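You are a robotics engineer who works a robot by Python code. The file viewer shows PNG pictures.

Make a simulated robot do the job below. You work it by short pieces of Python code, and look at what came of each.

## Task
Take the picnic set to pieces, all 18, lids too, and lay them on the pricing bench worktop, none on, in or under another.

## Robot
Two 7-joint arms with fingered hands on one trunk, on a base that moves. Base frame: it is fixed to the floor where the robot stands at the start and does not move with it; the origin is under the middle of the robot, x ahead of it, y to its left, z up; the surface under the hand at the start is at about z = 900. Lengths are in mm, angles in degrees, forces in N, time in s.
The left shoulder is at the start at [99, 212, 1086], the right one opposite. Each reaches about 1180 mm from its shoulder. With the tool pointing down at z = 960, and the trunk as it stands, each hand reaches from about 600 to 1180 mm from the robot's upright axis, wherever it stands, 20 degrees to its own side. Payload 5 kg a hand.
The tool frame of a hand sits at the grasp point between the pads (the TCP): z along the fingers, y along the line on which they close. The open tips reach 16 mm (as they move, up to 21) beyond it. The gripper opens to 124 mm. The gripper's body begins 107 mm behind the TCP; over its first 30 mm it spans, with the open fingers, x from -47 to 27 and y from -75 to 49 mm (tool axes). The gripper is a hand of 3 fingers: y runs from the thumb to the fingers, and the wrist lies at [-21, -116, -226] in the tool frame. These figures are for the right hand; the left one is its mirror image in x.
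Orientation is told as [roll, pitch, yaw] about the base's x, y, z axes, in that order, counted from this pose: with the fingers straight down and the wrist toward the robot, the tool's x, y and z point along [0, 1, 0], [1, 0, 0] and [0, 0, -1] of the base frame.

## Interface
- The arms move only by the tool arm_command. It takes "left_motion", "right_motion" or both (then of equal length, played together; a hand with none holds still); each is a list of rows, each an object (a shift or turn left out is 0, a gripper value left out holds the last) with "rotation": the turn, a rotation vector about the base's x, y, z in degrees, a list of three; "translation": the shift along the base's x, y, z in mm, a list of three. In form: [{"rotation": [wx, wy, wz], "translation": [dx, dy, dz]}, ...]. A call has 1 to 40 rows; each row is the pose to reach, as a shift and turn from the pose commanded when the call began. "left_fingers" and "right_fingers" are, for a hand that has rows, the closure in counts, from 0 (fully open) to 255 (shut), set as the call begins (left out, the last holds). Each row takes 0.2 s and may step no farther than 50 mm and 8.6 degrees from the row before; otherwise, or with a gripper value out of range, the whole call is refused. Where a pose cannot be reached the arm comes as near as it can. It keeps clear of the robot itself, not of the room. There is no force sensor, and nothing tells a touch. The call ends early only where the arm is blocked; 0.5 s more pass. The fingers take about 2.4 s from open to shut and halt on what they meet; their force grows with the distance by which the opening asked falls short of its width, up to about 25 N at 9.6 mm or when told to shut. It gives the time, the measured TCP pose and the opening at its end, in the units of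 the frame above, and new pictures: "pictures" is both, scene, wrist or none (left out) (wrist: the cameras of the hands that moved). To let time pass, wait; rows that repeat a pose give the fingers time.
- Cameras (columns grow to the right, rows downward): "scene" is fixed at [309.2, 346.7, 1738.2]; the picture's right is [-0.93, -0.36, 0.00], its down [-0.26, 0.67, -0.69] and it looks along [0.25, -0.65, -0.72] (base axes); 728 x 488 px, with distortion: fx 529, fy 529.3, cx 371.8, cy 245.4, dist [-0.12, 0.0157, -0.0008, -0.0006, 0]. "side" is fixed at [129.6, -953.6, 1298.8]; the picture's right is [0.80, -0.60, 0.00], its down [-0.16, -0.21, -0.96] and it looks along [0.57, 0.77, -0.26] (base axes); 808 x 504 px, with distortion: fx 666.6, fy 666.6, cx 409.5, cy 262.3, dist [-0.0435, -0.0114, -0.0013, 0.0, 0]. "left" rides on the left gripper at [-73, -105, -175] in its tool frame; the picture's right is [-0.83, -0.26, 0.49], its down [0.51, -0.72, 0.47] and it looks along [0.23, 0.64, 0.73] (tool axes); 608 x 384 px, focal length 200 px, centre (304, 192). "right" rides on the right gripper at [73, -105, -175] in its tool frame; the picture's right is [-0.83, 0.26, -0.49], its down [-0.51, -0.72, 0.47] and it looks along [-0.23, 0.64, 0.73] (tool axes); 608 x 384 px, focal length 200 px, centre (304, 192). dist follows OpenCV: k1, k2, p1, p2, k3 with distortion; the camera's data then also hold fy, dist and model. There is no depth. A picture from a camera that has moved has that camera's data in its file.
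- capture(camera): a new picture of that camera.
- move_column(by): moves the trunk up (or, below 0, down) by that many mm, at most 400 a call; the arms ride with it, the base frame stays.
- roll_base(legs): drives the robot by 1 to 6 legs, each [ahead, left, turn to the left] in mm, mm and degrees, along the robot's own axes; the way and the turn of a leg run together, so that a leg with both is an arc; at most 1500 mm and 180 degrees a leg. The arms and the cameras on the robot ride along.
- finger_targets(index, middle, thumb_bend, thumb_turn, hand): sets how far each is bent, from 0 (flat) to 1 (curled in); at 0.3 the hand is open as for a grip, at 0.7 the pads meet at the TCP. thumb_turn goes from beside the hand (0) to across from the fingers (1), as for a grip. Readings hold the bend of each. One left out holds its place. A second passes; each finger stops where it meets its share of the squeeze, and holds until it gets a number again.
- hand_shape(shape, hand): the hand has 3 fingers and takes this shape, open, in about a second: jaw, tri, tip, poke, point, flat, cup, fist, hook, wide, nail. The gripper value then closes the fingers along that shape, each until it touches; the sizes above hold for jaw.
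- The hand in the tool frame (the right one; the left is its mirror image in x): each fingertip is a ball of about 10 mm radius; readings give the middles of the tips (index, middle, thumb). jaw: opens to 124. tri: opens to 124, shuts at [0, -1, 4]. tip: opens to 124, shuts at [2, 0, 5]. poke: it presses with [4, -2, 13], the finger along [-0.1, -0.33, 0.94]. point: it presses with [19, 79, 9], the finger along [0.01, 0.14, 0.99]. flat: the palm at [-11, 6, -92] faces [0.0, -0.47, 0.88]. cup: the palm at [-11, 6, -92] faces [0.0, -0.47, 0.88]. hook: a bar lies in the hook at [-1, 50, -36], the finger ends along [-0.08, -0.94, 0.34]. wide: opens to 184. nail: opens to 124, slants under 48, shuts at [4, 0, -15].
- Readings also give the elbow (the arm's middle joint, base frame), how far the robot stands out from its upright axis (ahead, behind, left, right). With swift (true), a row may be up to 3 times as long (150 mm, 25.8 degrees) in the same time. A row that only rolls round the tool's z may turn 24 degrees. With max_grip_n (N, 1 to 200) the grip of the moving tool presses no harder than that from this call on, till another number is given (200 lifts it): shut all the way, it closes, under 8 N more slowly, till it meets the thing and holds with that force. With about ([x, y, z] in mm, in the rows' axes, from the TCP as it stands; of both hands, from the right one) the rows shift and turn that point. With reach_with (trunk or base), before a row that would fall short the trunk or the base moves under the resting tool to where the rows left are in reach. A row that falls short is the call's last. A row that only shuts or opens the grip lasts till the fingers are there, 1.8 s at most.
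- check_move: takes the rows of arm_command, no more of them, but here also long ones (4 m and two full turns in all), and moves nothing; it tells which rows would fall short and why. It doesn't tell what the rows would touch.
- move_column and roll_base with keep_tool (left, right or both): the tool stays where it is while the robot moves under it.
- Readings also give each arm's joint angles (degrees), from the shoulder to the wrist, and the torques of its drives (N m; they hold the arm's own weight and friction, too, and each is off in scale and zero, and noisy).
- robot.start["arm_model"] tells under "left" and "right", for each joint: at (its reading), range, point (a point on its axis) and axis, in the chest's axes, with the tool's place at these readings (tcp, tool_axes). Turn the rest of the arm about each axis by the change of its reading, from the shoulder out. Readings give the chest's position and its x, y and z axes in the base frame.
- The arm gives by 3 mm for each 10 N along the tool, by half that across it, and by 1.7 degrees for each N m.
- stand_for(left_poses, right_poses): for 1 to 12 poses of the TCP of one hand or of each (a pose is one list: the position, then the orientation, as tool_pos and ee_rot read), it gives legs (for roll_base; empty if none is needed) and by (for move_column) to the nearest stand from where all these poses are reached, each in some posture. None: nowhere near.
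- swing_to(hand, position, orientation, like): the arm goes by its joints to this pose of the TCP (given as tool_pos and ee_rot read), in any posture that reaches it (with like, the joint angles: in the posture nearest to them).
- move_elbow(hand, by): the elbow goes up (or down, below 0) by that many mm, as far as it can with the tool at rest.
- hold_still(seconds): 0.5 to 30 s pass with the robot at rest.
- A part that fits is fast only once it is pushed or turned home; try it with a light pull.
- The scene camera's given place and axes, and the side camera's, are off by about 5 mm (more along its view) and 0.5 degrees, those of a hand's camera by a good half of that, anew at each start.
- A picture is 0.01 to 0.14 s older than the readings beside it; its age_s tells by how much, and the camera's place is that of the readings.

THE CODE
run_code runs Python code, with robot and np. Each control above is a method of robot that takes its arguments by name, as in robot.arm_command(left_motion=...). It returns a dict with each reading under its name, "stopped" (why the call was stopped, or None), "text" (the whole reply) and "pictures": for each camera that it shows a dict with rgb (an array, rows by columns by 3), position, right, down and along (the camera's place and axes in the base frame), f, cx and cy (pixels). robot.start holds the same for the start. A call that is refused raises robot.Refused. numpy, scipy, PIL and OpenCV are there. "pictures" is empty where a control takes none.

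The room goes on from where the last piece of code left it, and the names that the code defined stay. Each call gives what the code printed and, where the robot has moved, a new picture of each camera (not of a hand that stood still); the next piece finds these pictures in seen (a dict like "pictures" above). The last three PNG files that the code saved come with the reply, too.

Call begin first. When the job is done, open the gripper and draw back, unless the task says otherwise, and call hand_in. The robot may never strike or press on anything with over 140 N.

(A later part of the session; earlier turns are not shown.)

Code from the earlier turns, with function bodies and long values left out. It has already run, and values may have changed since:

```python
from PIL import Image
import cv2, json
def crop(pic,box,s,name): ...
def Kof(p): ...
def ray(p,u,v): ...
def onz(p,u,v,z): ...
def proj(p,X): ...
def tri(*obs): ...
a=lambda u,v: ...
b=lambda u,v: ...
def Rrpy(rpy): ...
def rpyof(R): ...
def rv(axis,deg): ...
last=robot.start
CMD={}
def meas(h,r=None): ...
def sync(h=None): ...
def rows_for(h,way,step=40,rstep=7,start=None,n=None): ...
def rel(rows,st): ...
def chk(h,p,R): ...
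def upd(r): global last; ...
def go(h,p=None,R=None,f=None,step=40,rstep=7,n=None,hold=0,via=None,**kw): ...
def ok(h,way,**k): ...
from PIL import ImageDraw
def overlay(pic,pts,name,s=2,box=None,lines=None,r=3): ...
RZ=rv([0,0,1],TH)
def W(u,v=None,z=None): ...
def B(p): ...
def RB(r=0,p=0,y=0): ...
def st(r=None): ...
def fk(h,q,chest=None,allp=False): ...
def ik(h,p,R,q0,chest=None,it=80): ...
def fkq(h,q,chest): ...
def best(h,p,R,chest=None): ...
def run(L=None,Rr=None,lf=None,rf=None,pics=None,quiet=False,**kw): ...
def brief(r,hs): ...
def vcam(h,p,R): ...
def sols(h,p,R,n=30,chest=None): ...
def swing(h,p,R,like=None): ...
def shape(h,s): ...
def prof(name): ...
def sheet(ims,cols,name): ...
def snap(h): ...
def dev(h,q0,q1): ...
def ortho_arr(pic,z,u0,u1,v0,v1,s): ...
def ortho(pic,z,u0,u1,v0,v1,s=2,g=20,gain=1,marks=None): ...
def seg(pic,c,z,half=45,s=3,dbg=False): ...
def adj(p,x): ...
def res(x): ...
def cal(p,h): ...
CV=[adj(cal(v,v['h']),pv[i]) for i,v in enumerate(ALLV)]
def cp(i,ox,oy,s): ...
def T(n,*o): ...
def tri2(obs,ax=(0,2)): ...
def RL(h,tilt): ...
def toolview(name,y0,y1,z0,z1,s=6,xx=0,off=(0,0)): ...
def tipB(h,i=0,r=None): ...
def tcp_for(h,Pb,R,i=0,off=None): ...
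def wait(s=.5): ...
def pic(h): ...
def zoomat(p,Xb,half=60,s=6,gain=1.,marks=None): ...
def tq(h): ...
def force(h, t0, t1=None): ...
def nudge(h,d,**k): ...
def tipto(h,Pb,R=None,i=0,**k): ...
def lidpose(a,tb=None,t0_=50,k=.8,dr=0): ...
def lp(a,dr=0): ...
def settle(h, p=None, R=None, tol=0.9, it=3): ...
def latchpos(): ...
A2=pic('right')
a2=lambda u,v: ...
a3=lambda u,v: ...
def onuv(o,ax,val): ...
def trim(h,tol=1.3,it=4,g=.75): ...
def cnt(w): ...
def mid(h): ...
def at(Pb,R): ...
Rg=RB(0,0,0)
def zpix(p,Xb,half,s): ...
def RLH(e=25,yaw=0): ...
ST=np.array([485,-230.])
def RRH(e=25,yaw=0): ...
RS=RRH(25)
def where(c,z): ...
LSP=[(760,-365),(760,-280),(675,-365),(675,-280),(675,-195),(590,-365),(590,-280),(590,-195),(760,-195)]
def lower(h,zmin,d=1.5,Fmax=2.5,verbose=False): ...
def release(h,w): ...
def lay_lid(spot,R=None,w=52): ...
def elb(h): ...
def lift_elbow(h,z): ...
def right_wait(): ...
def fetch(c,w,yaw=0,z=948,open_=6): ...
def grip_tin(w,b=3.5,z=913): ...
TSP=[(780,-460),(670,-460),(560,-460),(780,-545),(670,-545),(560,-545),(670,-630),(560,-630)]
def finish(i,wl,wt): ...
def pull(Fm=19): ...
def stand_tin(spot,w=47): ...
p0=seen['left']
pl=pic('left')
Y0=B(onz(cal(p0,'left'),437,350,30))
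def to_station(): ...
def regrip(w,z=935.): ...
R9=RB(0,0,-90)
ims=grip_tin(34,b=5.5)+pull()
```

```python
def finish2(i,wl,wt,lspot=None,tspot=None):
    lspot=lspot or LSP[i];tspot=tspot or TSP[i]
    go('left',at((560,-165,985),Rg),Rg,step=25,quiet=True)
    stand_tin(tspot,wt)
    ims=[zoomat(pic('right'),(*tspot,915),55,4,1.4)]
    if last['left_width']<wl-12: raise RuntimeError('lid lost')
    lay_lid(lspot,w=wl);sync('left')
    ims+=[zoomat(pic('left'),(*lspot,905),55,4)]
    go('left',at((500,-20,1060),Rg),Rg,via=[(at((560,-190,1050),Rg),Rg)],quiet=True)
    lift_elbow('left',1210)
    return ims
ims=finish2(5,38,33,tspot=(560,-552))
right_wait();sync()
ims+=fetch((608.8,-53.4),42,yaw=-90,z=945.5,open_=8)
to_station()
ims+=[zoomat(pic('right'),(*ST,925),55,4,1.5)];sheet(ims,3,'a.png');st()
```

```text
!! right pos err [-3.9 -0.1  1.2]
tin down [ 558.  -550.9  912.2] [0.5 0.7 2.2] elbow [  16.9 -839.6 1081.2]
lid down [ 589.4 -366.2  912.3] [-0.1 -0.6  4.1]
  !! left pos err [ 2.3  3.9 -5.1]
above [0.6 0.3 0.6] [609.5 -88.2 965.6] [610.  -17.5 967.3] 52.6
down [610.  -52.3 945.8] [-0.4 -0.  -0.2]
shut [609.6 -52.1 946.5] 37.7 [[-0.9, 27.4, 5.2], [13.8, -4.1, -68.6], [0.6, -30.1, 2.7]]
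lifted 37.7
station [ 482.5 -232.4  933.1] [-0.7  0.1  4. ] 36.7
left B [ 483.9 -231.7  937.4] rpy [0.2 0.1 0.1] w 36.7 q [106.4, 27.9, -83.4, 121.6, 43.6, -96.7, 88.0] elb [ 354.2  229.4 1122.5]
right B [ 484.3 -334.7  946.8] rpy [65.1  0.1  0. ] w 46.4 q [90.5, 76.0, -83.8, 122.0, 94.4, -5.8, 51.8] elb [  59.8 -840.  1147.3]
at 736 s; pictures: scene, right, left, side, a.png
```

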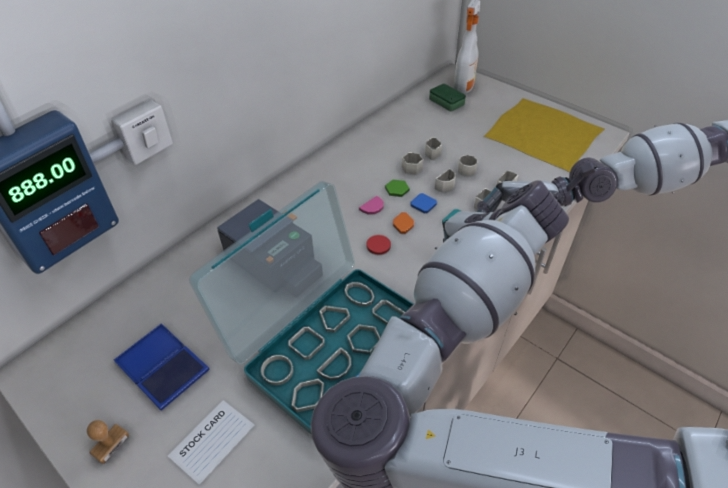

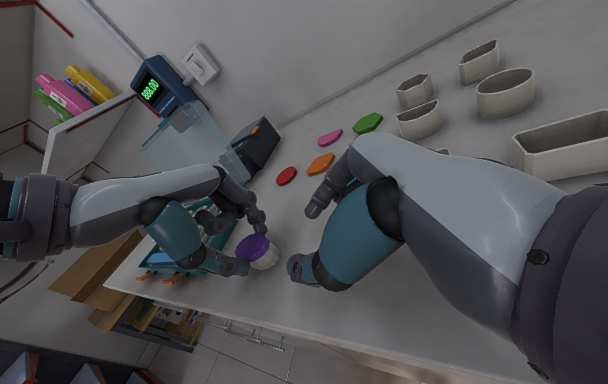

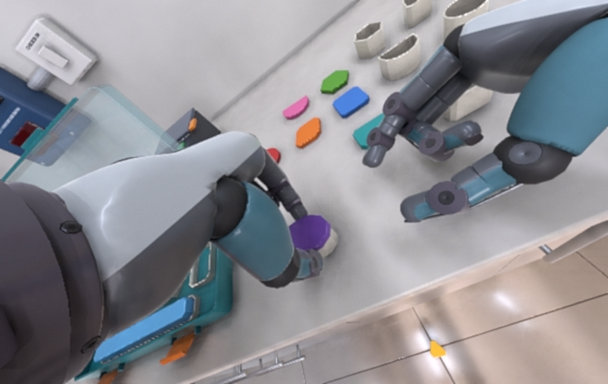

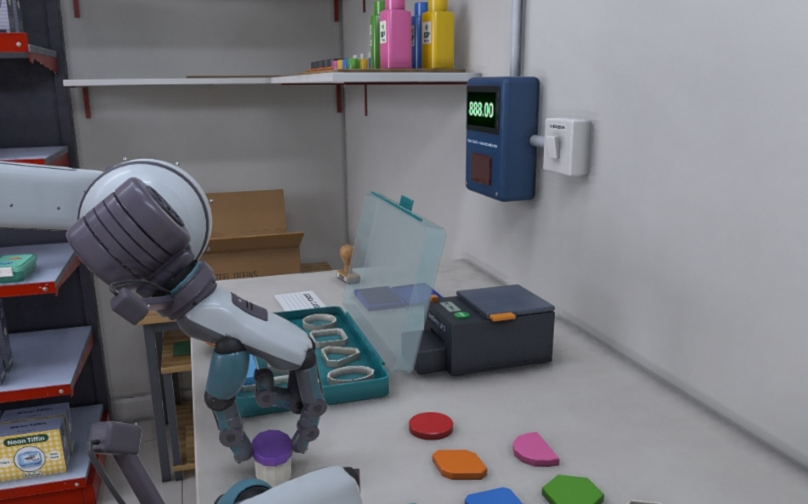

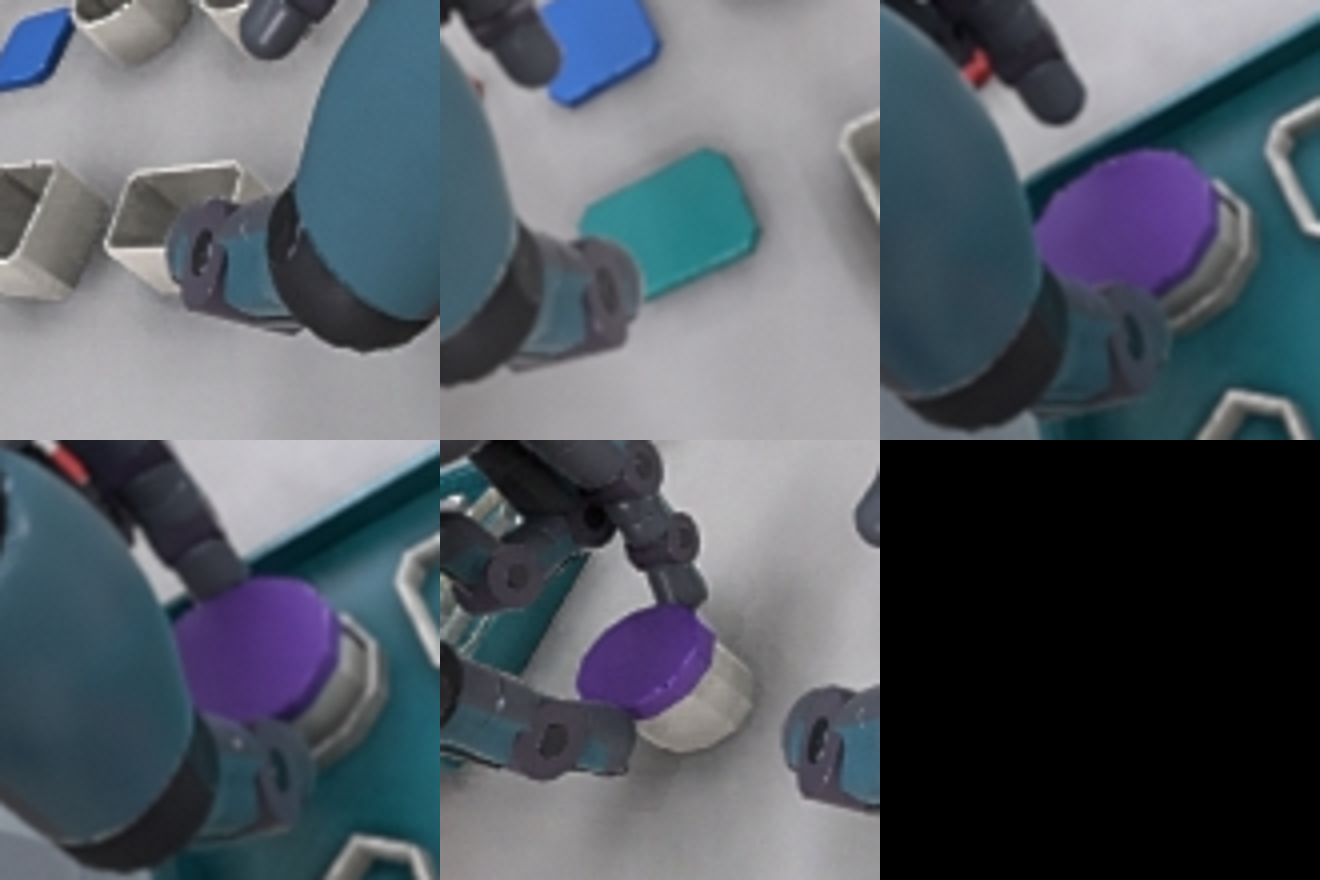

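```python
regrip(42,z=934.8)
ims=grip_tin(38,b=3.5)+pull();sheet(ims,4,'a.png')
```

```text
regrip [-0.4 -0.2  0.4] [ 482.8 -232.4  935. ]
[ 481.6 -233.2  935.7] 35.9
around [-0.1 -0.5  0.3] [ 481.4 -237.   913.6] [ 2.2  0.4 -1.5] [ 480.8 -233.3  935.3]
tin held [ 480.3 -237.7  913.5] 24.9 35.9
  pull 0 -2.4 [-0.8  0.1 -2. ] 34.6 24.8
  pull 1 0.4 [ 0.8 -1.9 -7.2] 34.6 24.8
  pull 2 -1.3 [-0.5 -2.2 -8.9] 34.0 24.8
  pull 3 7.3 [ 0.3 -1.7 -2.8] 34.0 24.7
  pull 4 11.8 [ 1. -2. -3.] 34.0 24.7
at 752 s; pictures: scene, right, left, side, a.png
```

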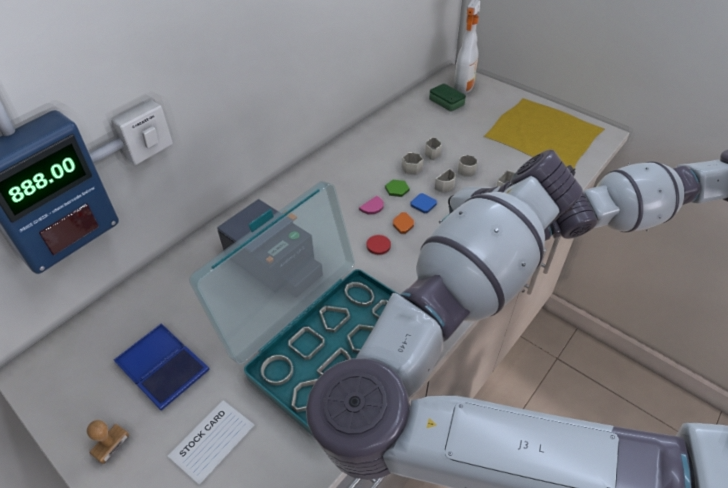

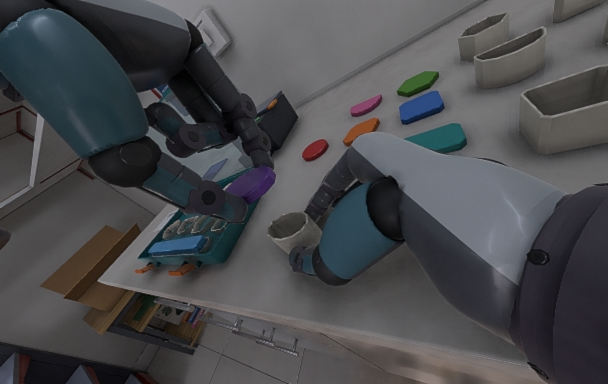

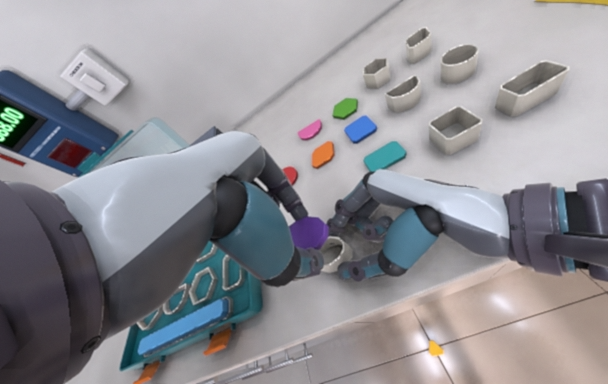

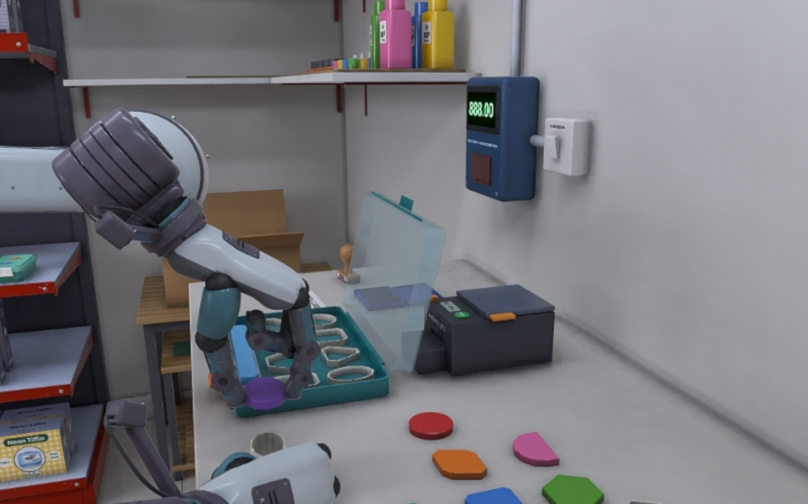

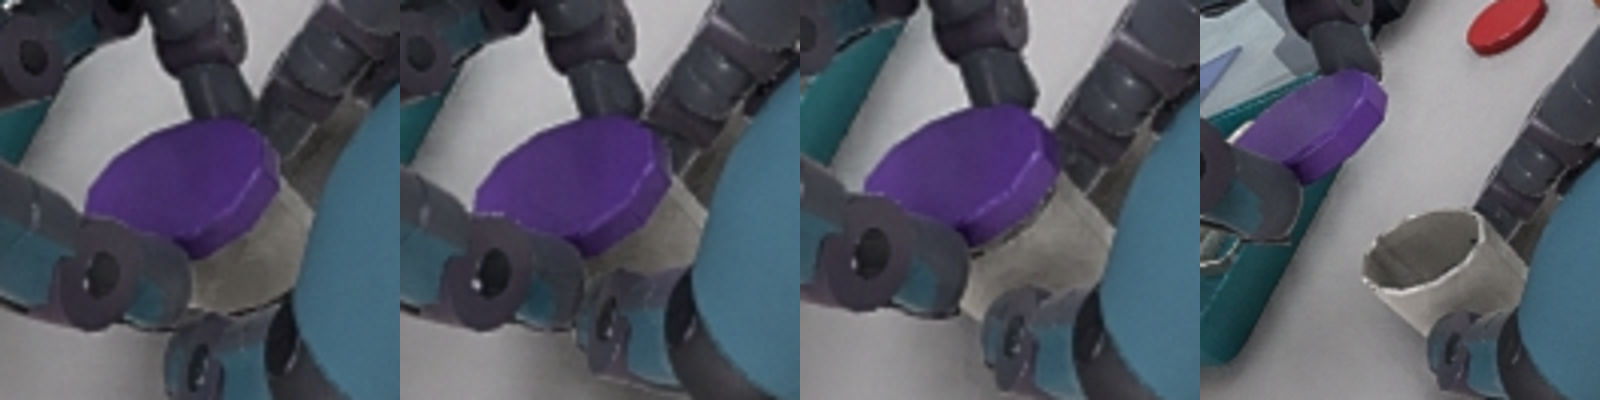

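```python
ims=finish2(6,42,37,lspot=(590,-275),tspot=(670,-632))
go('right',at((490,-560,1020),RS),RS,quiet=True)
go('left',W(530,165,1000),RB(0,-25,0),f=cnt(30),via=[(W(500,100,1060),Rg)],hold=2);wait(.6);sync()
B1=pic('left')
go('left',W(470,90,1000),RB(0,10,0),hold=2);wait(.6);B2=pic('left')
sheet(ims,2,'a.png');crop(B1,(280,130,608,384),4,'b.png')
ortho(B2,932,430,520,-70,190,5,g=10).save('c.png')
```

```text
tin down [ 668.6 -629.   910.7] [3.  1.5 2.4] elbow [ 123.8 -798.2 1059.6]
lid down [ 590.1 -275.   912.4] [ 1.  -0.2  5. ]
left B[531.  163.4 999.7] [  0.1 -24.8   0. ] w=28.7 |  t 791.8 
left B[468.7  91.1 999.2] [-0.1  9.6  0.3] w=28.6 |  t 794.1
at 795 s; pictures: scene, right, left, side, a.png, b.png, c.png
```

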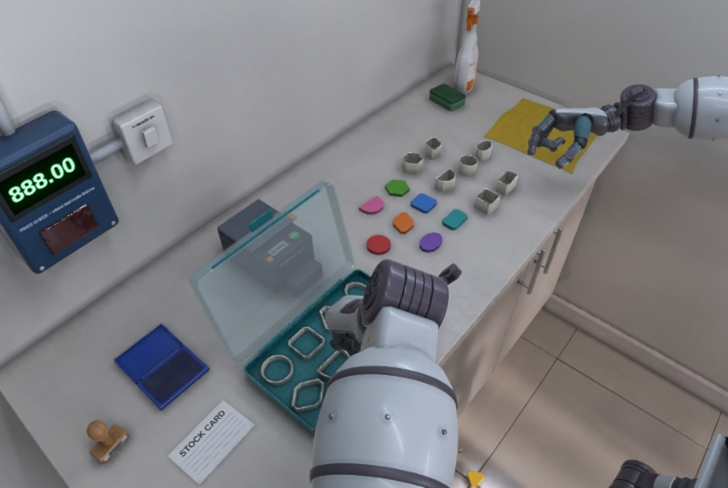

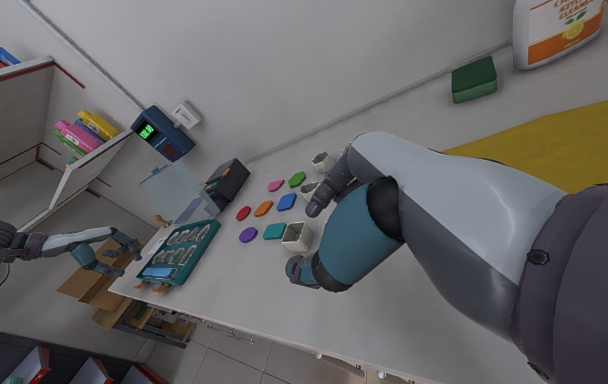

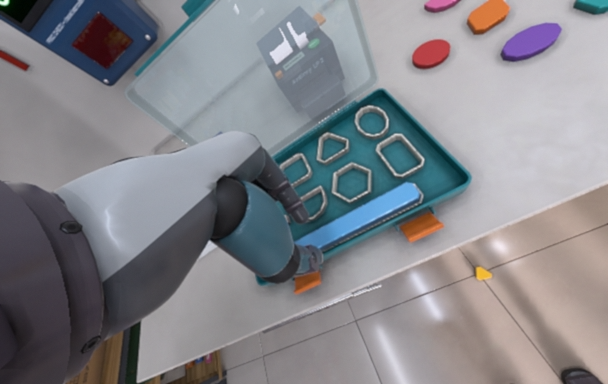

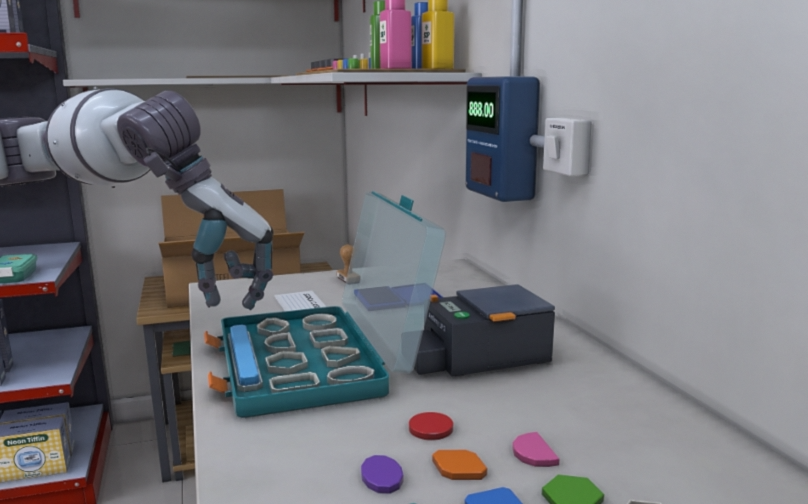

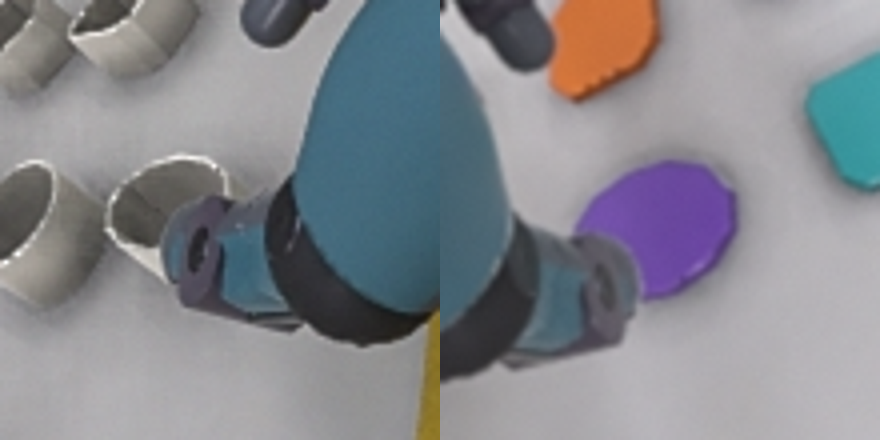

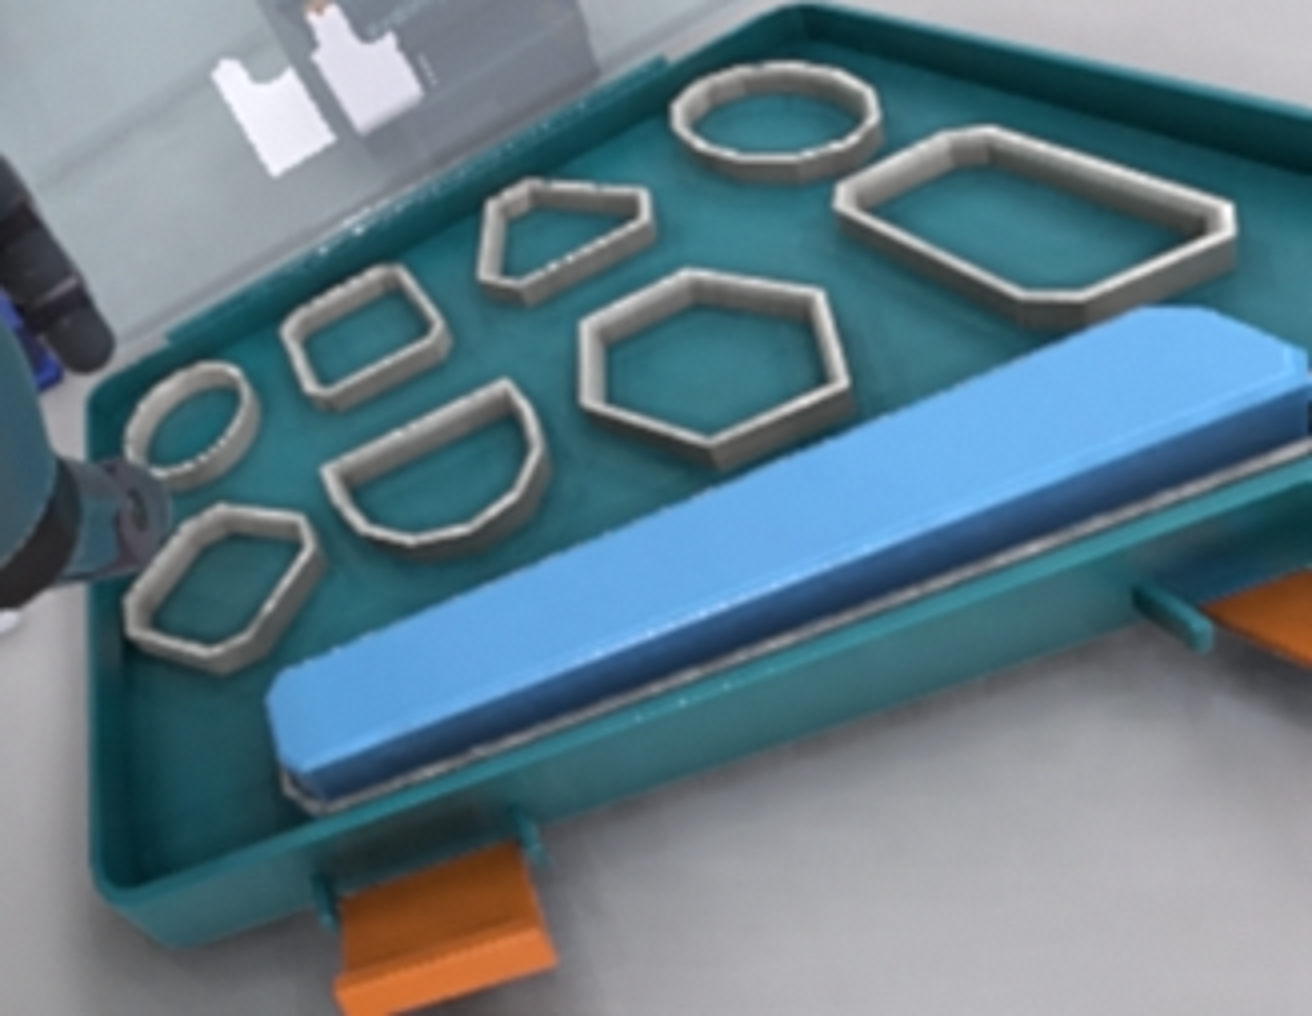

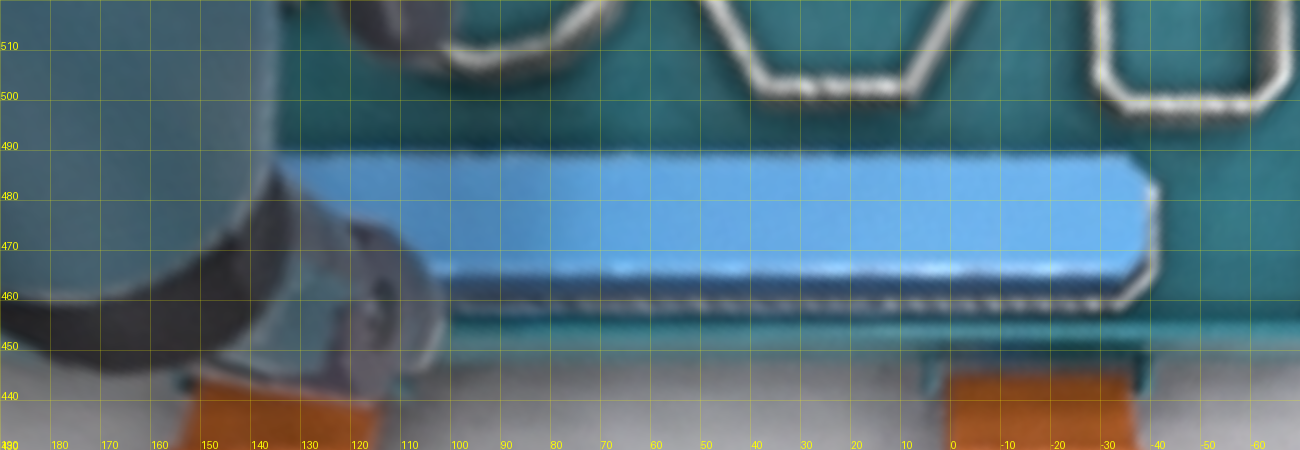

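```python
b1=lambda u,v:(B1,280+u/4-.5,130+v/4-.5)
def o2(p,u,v,z): return (p,*proj(p,W(u,v,z))[0])
for n,y,u in (('back top',452,489.5),('front top',575,466),('collar',637,459),('wall inner',655,455),('wall outer',672,451.5)):
    print(n,tri2([b1(800,y),o2(B2,u,40,932)]))
print(B(B1['position']),B(B2['position']))
def vslice(p,ax,val,a0,a1,z0,z1,s=8,gain=1.):
    aa=a0+(np.arange(int(abs(a1-a0)*s))+.5)/s*np.sign(a1-a0);zz=z1-(np.arange(int((z1-z0)*s))+.5)/s
    Z,A=np.meshgrid(zz,aa,indexing='ij');X=np.zeros((A.size,3));X[:,ax]=val;X[:,1-ax]=A.ravel();X[:,2]=Z.ravel()
    uv=proj(p,W(X)).astype('f4')
    im=Image.fromarray(np.clip(cv2.remap(p['rgb'],uv[:,0].reshape(A.shape),uv[:,1].reshape(A.shape),cv2.INTER_CUBIC)*gain,0,255).astype('u1'));d=ImageDraw.Draw(im,'RGBA')
    for z in range(int(z0),int(z1),5): d.line([(0,(z1-z)*s),(im.width,(z1-z)*s)],fill=(255,255,0,70));d.text((0,(z1-z)*s-10),str(z))
    return im
sheet([vslice(B1,0,453,120,40,895,945),vslice(B1,0,464.5,120,40,895,945),vslice(CV[1],0,453,-20,-100,895,945,gain=1.5),vslice(A2,0,453,-20,-100,895,945,gain=1.5)],2,'a.png')
crop(pic('side'),(200,305,290,420),10,'b.png')
```

```text
back top [491.1 927.7]
front top [466.9 929. ]
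collar [462.7 917.5]
wall inner [457.3 922.3]
wall outer [452.9 925.9]
[ 360.7   89.5 1112.4] [ 393.7   18.  1188.9]
at 795 s; pictures: a.png, b.png
```

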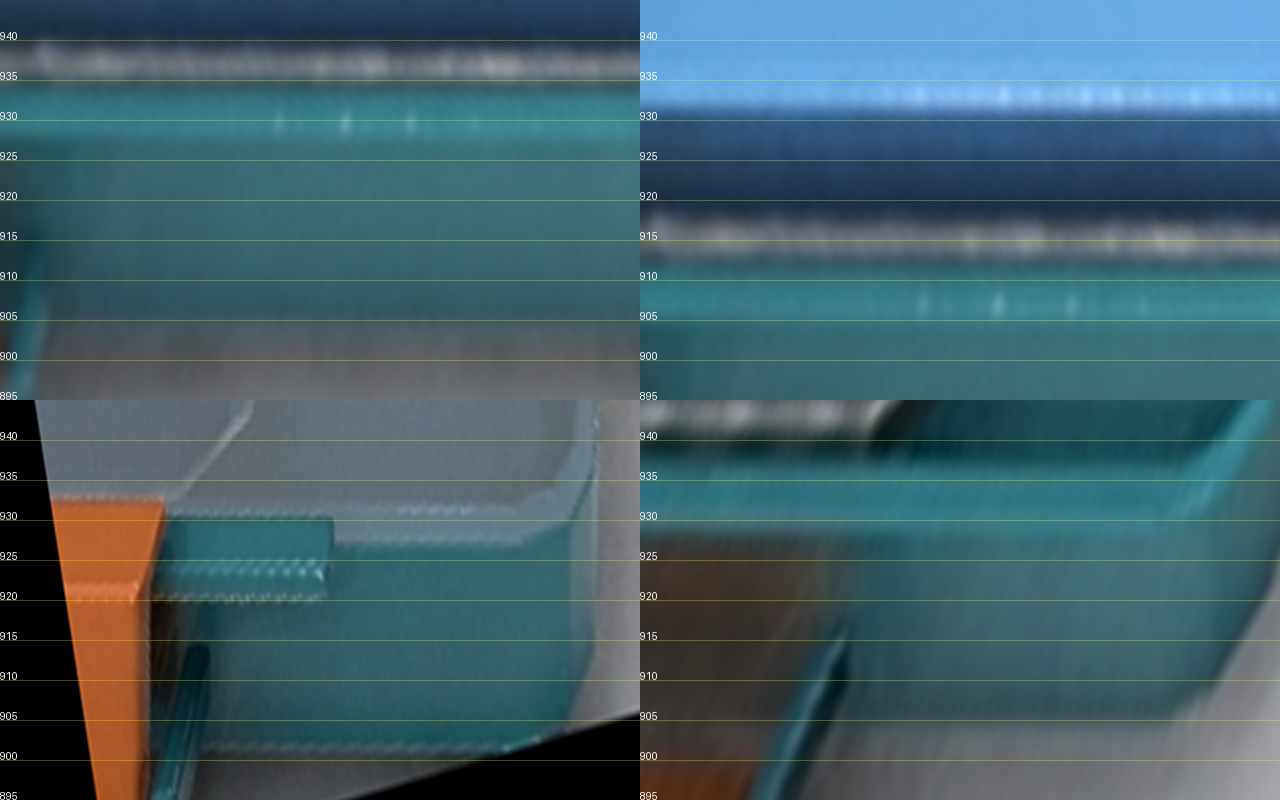

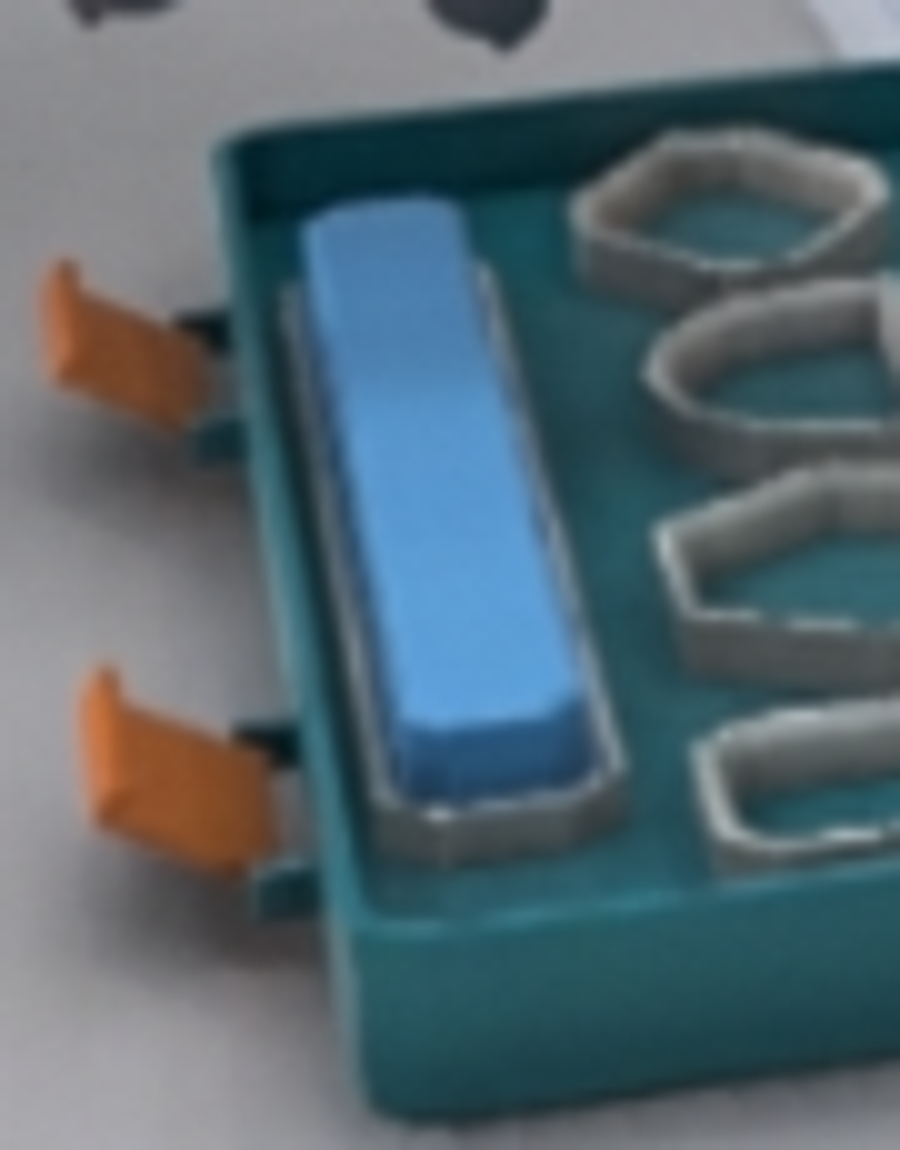

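```python
RT=RB(0,9,0)
go('left',at((477,59,960),RT),RT,f=cnt(32),hold=2);print(trim('left'),tipB('left',0),tipB('left',2))
go('left',at((477,59,938),RT),RT,step=6,hold=2);print(trim('left'),tipB('left',0),tipB('left',2))
print(lower('left',929,d=1.2,Fmax=1.5,verbose=True),tipB('left',0),tipB('left',2))
go('left',f=255,max_grip_n=12,hold=4);print(tipB('left',0),tipB('left',2))
sheet([zoomat(pic('side'),(477,59,935),35,9),zoomat(pic('left'),(477,59,935),45,7)],2,'a.png')
```

```text
left B[478.8  58.6 963.6] [-0.1  8.8  0.3] w=28.9 |  t 795.7 
[ 0.5 -0.4 -0.4] [502.8  57.5 954.7] [451.3  58.8 964.6]
left B[476.7  59.2 941.4] [-0.1  8.8  0.3] w=28.9 |  t 797.0 
[0.1 1.  0.3] [502.5  58.6 933.4] [451.   60.4 943.4]
   [476.5  59.4 937.4] [-0.5  0.  -0.5]
   [476.   58.4 936.2] [-0.1 -0.5 -0. ]
   [475.3  59.3 935.6] [0.2 0.  0.1]
   [476.   58.9 933.5] [-0.2  0.2 -0. ]
   [475.9  58.3 934.1] [ 0.7 -0.2 -0.7]
   [477.   58.2 933.2] [-1.1 -0.3  1.8]
(array([477. ,  58.2, 933.2]), array([-1.1, -0.3,  1.8])) [502.7  57.4 928.2] [451.2  59.1 938.2]
left B[479.7  60.9 937.1] [-0.3  8.8 -0.2] w=21.2 |  t 802.7 
[496.5  58.2 930. ] [458.5  61.3 936.8]
at 803 s; pictures: scene, left, side, a.png
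```

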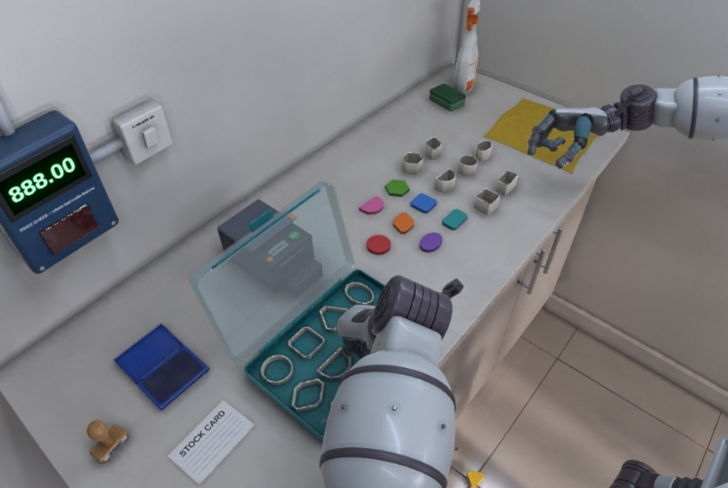

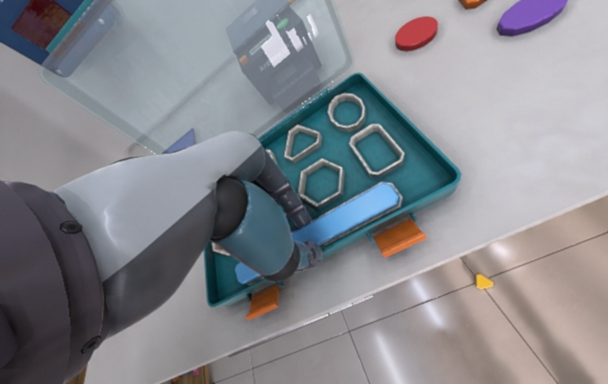

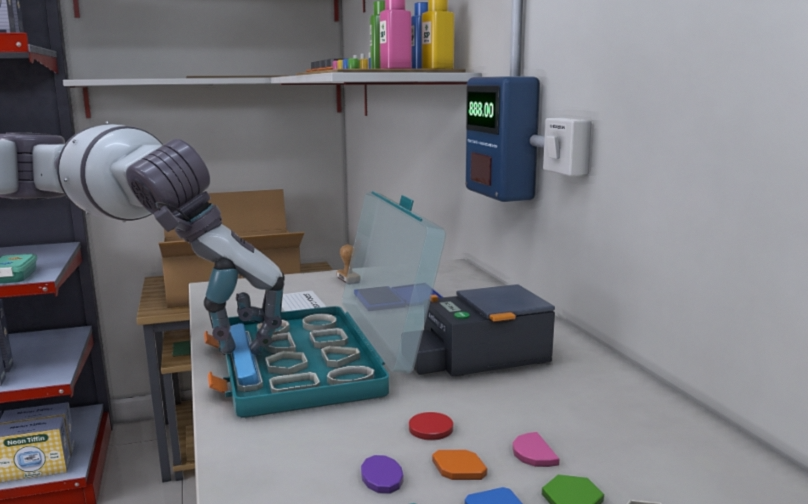

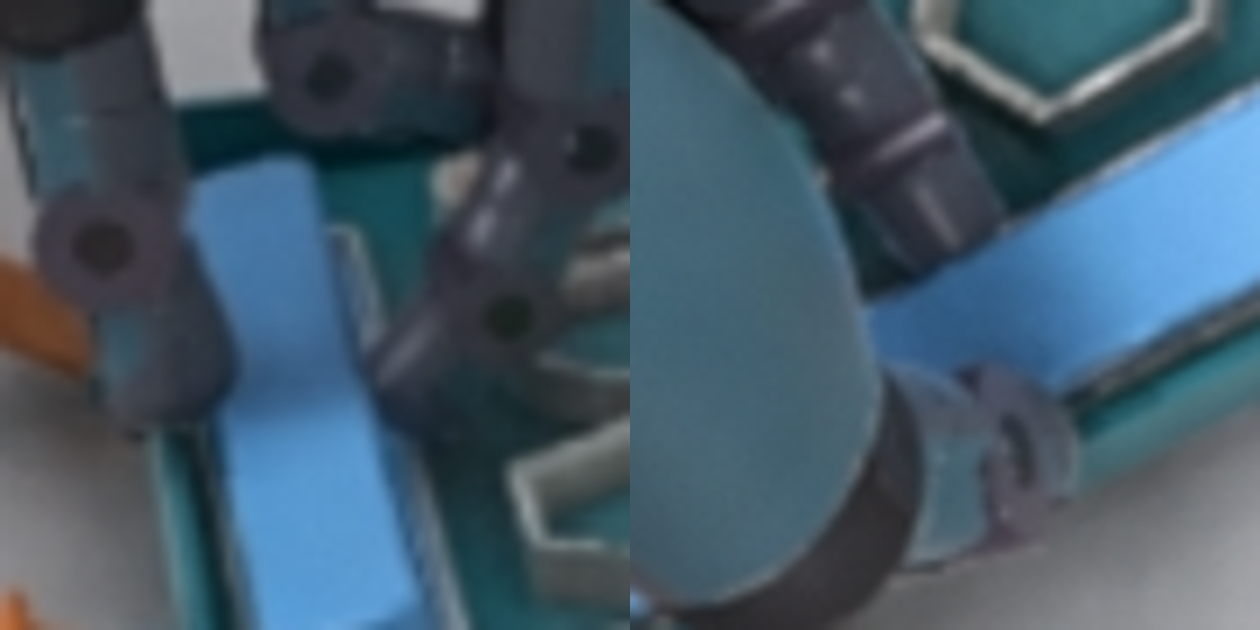

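```python
t0=tq('left')
for i in range(4):
    nudge('left',(0,0,5),n=2);print(mid('left'),last['left_width'],force('left',t0))
    if last['left_width']<12:break
sheet([zoomat(pic('side'),(477,59,940),55,7),zoomat(pic('left'),(477,59,945),110,3.5)],2,'a.png')
```

```text
[476.5  56.6 940.1] 19.5 [ 2.3  0.1 -4.5]
[475.9  57.2 942.7] 17.7 [-0.3 -0.2 -5.8]
[474.7  57.2 948.3] 11.1 [-1.5  0.1 -5.4]
at 806 s; pictures: scene, left, side, a.png
```

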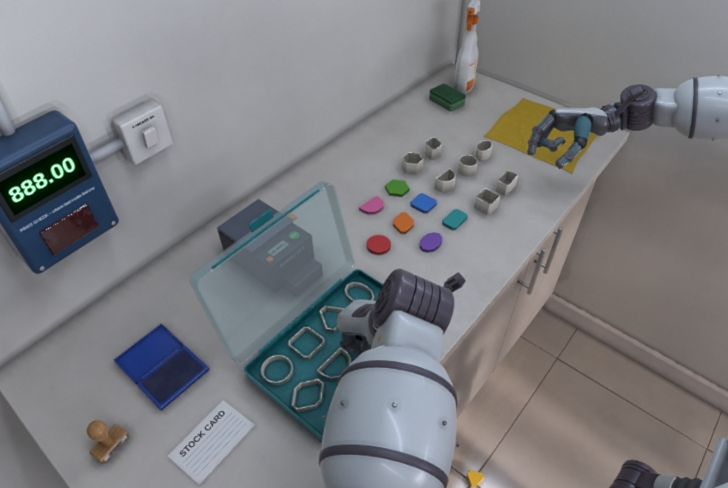

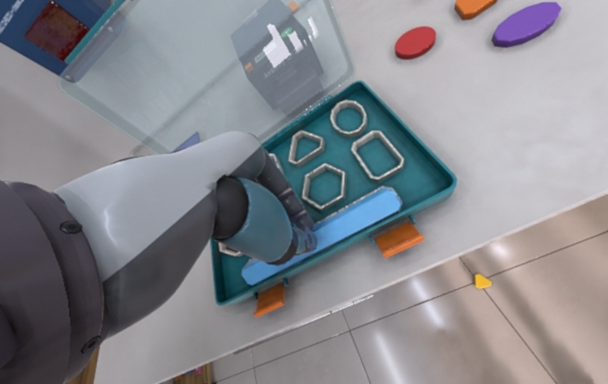

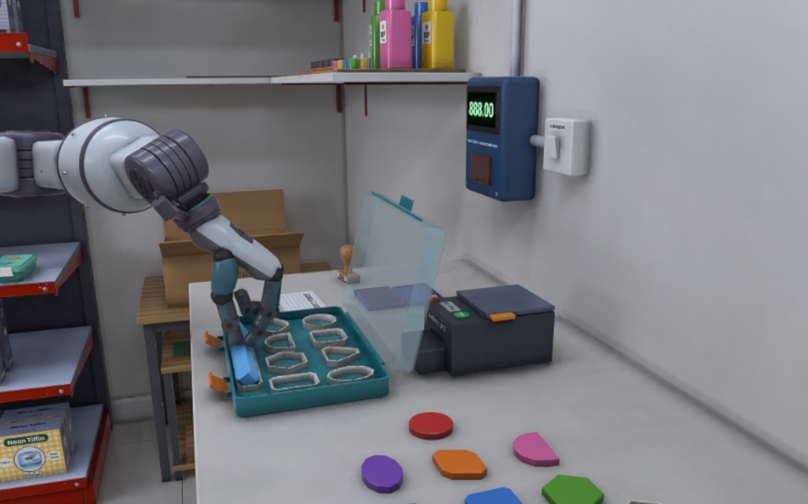

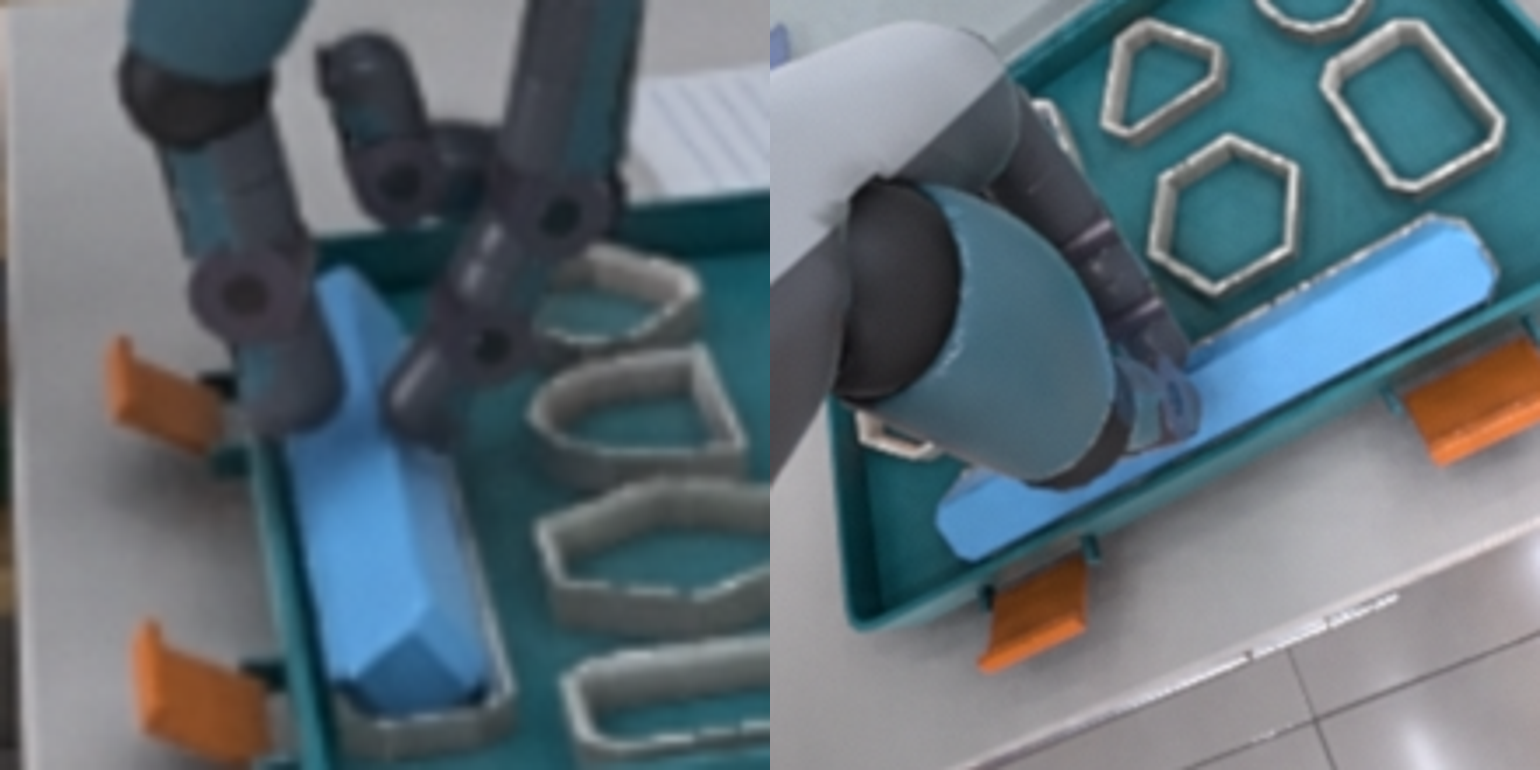

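```python
nudge('left',(1,0,-6),n=3)
go('left',f=cnt(34),hold=3)
nudge('left',(0,0,50),step=15);sync()
go('left',W(480,200,1030),RB(0,0,-20),hold=2);wait(.5)
sheet([zoomat(pic('side'),(477,59,940),55,7),zoomat(pic('left'),(477,59,935),110,3.5)],2,'a.png')
```

```text
!! left pos err [ 1.6 -0.1  5.9]
left B[479.8  59.1 944.3] [-0.3  8.8 -0.1] w=35.4 |  t 809.4 
  !! left pos err [1.7 2.8 2.4]
left B[ 481.7  202.8 1032.4] [  0.3   0.  -20. ] w=35.3 |  t 812.2
at 813 s; pictures: scene, left, side, a.png
```

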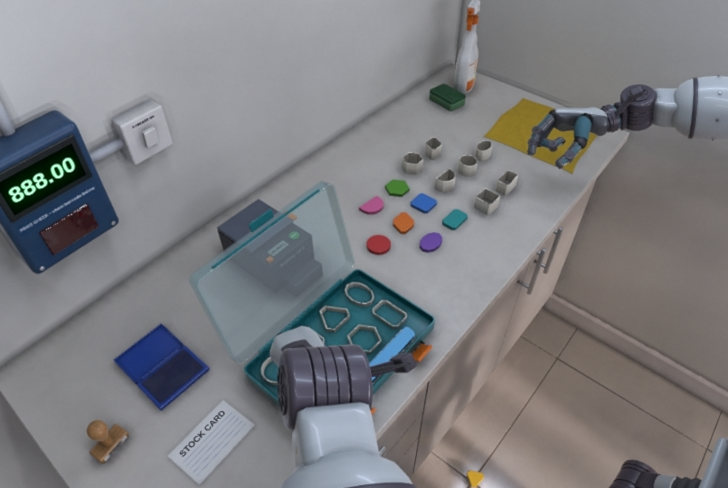

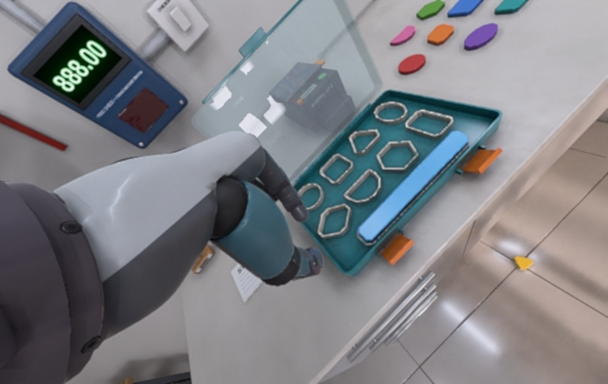

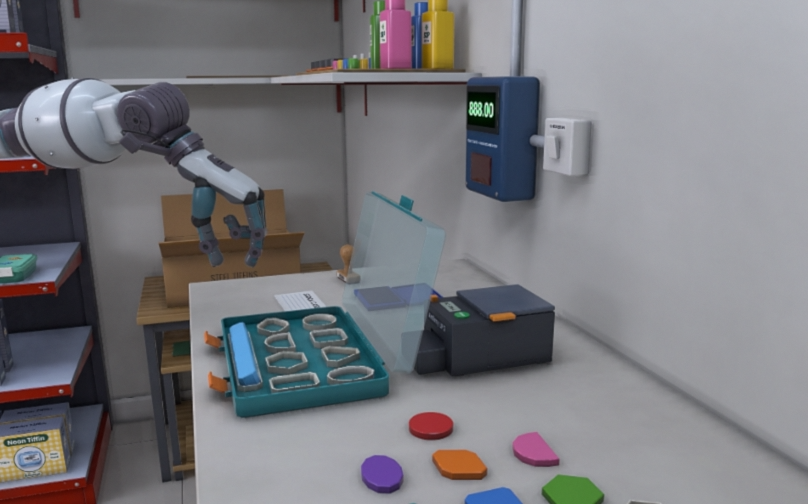

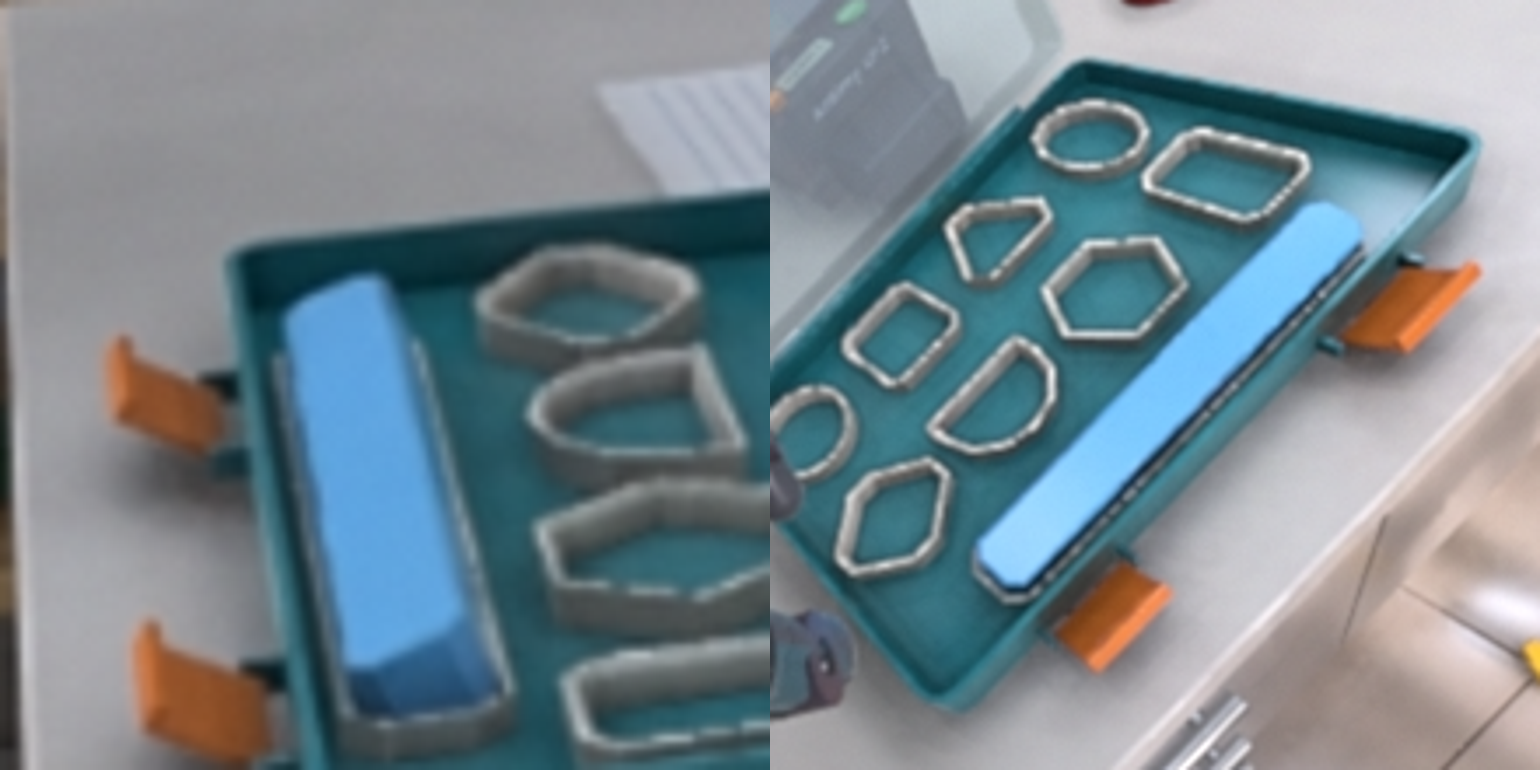

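```python
shape('left','poke')
go('right',at((470,-330,1060),RB(0,0,0)),RB(0,0,0),quiet=True)
shape('right','poke');wait(.5);sync()
REL=RZ@rv([1,0,0],-15)@Rrpy([0,-32,0]);RER=RZ@rv([1,0,0],15)@Rrpy([0,-32,0])
print(ok('left',[(tcp_for('left',(475.5,173,980),REL),REL),(tcp_for('left',(475.5,170,931),REL),REL),(tcp_for('left',(533,165,955),REL),REL)]))
print(ok('right',[(tcp_for('right',(475.5,-55,1000),RER),RER),(tcp_for('right',(475.5,-52,931),RER),RER),(tcp_for('right',(533,-47,955),RER),RER)]))
tipto('left',(475.5,174,975),REL,hold=1);tipto('right',(475.5,-56,975),RER,via=[(W(470,-150,1040),RER)],hold=1)
tipto('left',(475.5,173,945),REL,step=10,hold=2);tipto('right',(475.5,-55,945),RER,step=10,hold=2)
print(trim('left'),trim('right'),tipB('left'),tipB('right'));st()
sheet([zoomat(pic('left'),(477,-40,935),45,7),zoomat(pic('right'),(477,158,935),45,7,1.5)],2,'a.png')
```

```text
(True, 'every row is in reach')
(True, 'every row is in reach')
  !! left pos err [-1.4 -4.  -0.4]
  !! left pos err [-2.9 -4.4 -1.9]
[-0.1  0.5  0. ] [-0.1  0.1 -0.4] [475.5 173.5 945. ] [475.4 -54.9 944.6]
left B [472.2 179.  946.4] rpy [-17.1 -31.1   9.1] w 0.1 q [90.9, 91.6, -85.8, 136.2, -5.8, -39.5, 108.0] elb [ -56.   515.2 1207.2]
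right B [472.4 -60.4 946.2] rpy [ 17.3 -30.7  -9. ] w 0.0 q [84.4, 23.4, -80.1, 130.4, -9.4, -99.8, 92.1] elb [ 301.5 -539.5  961.5]
at 827 s; pictures: scene, right, left, side, a.png
```

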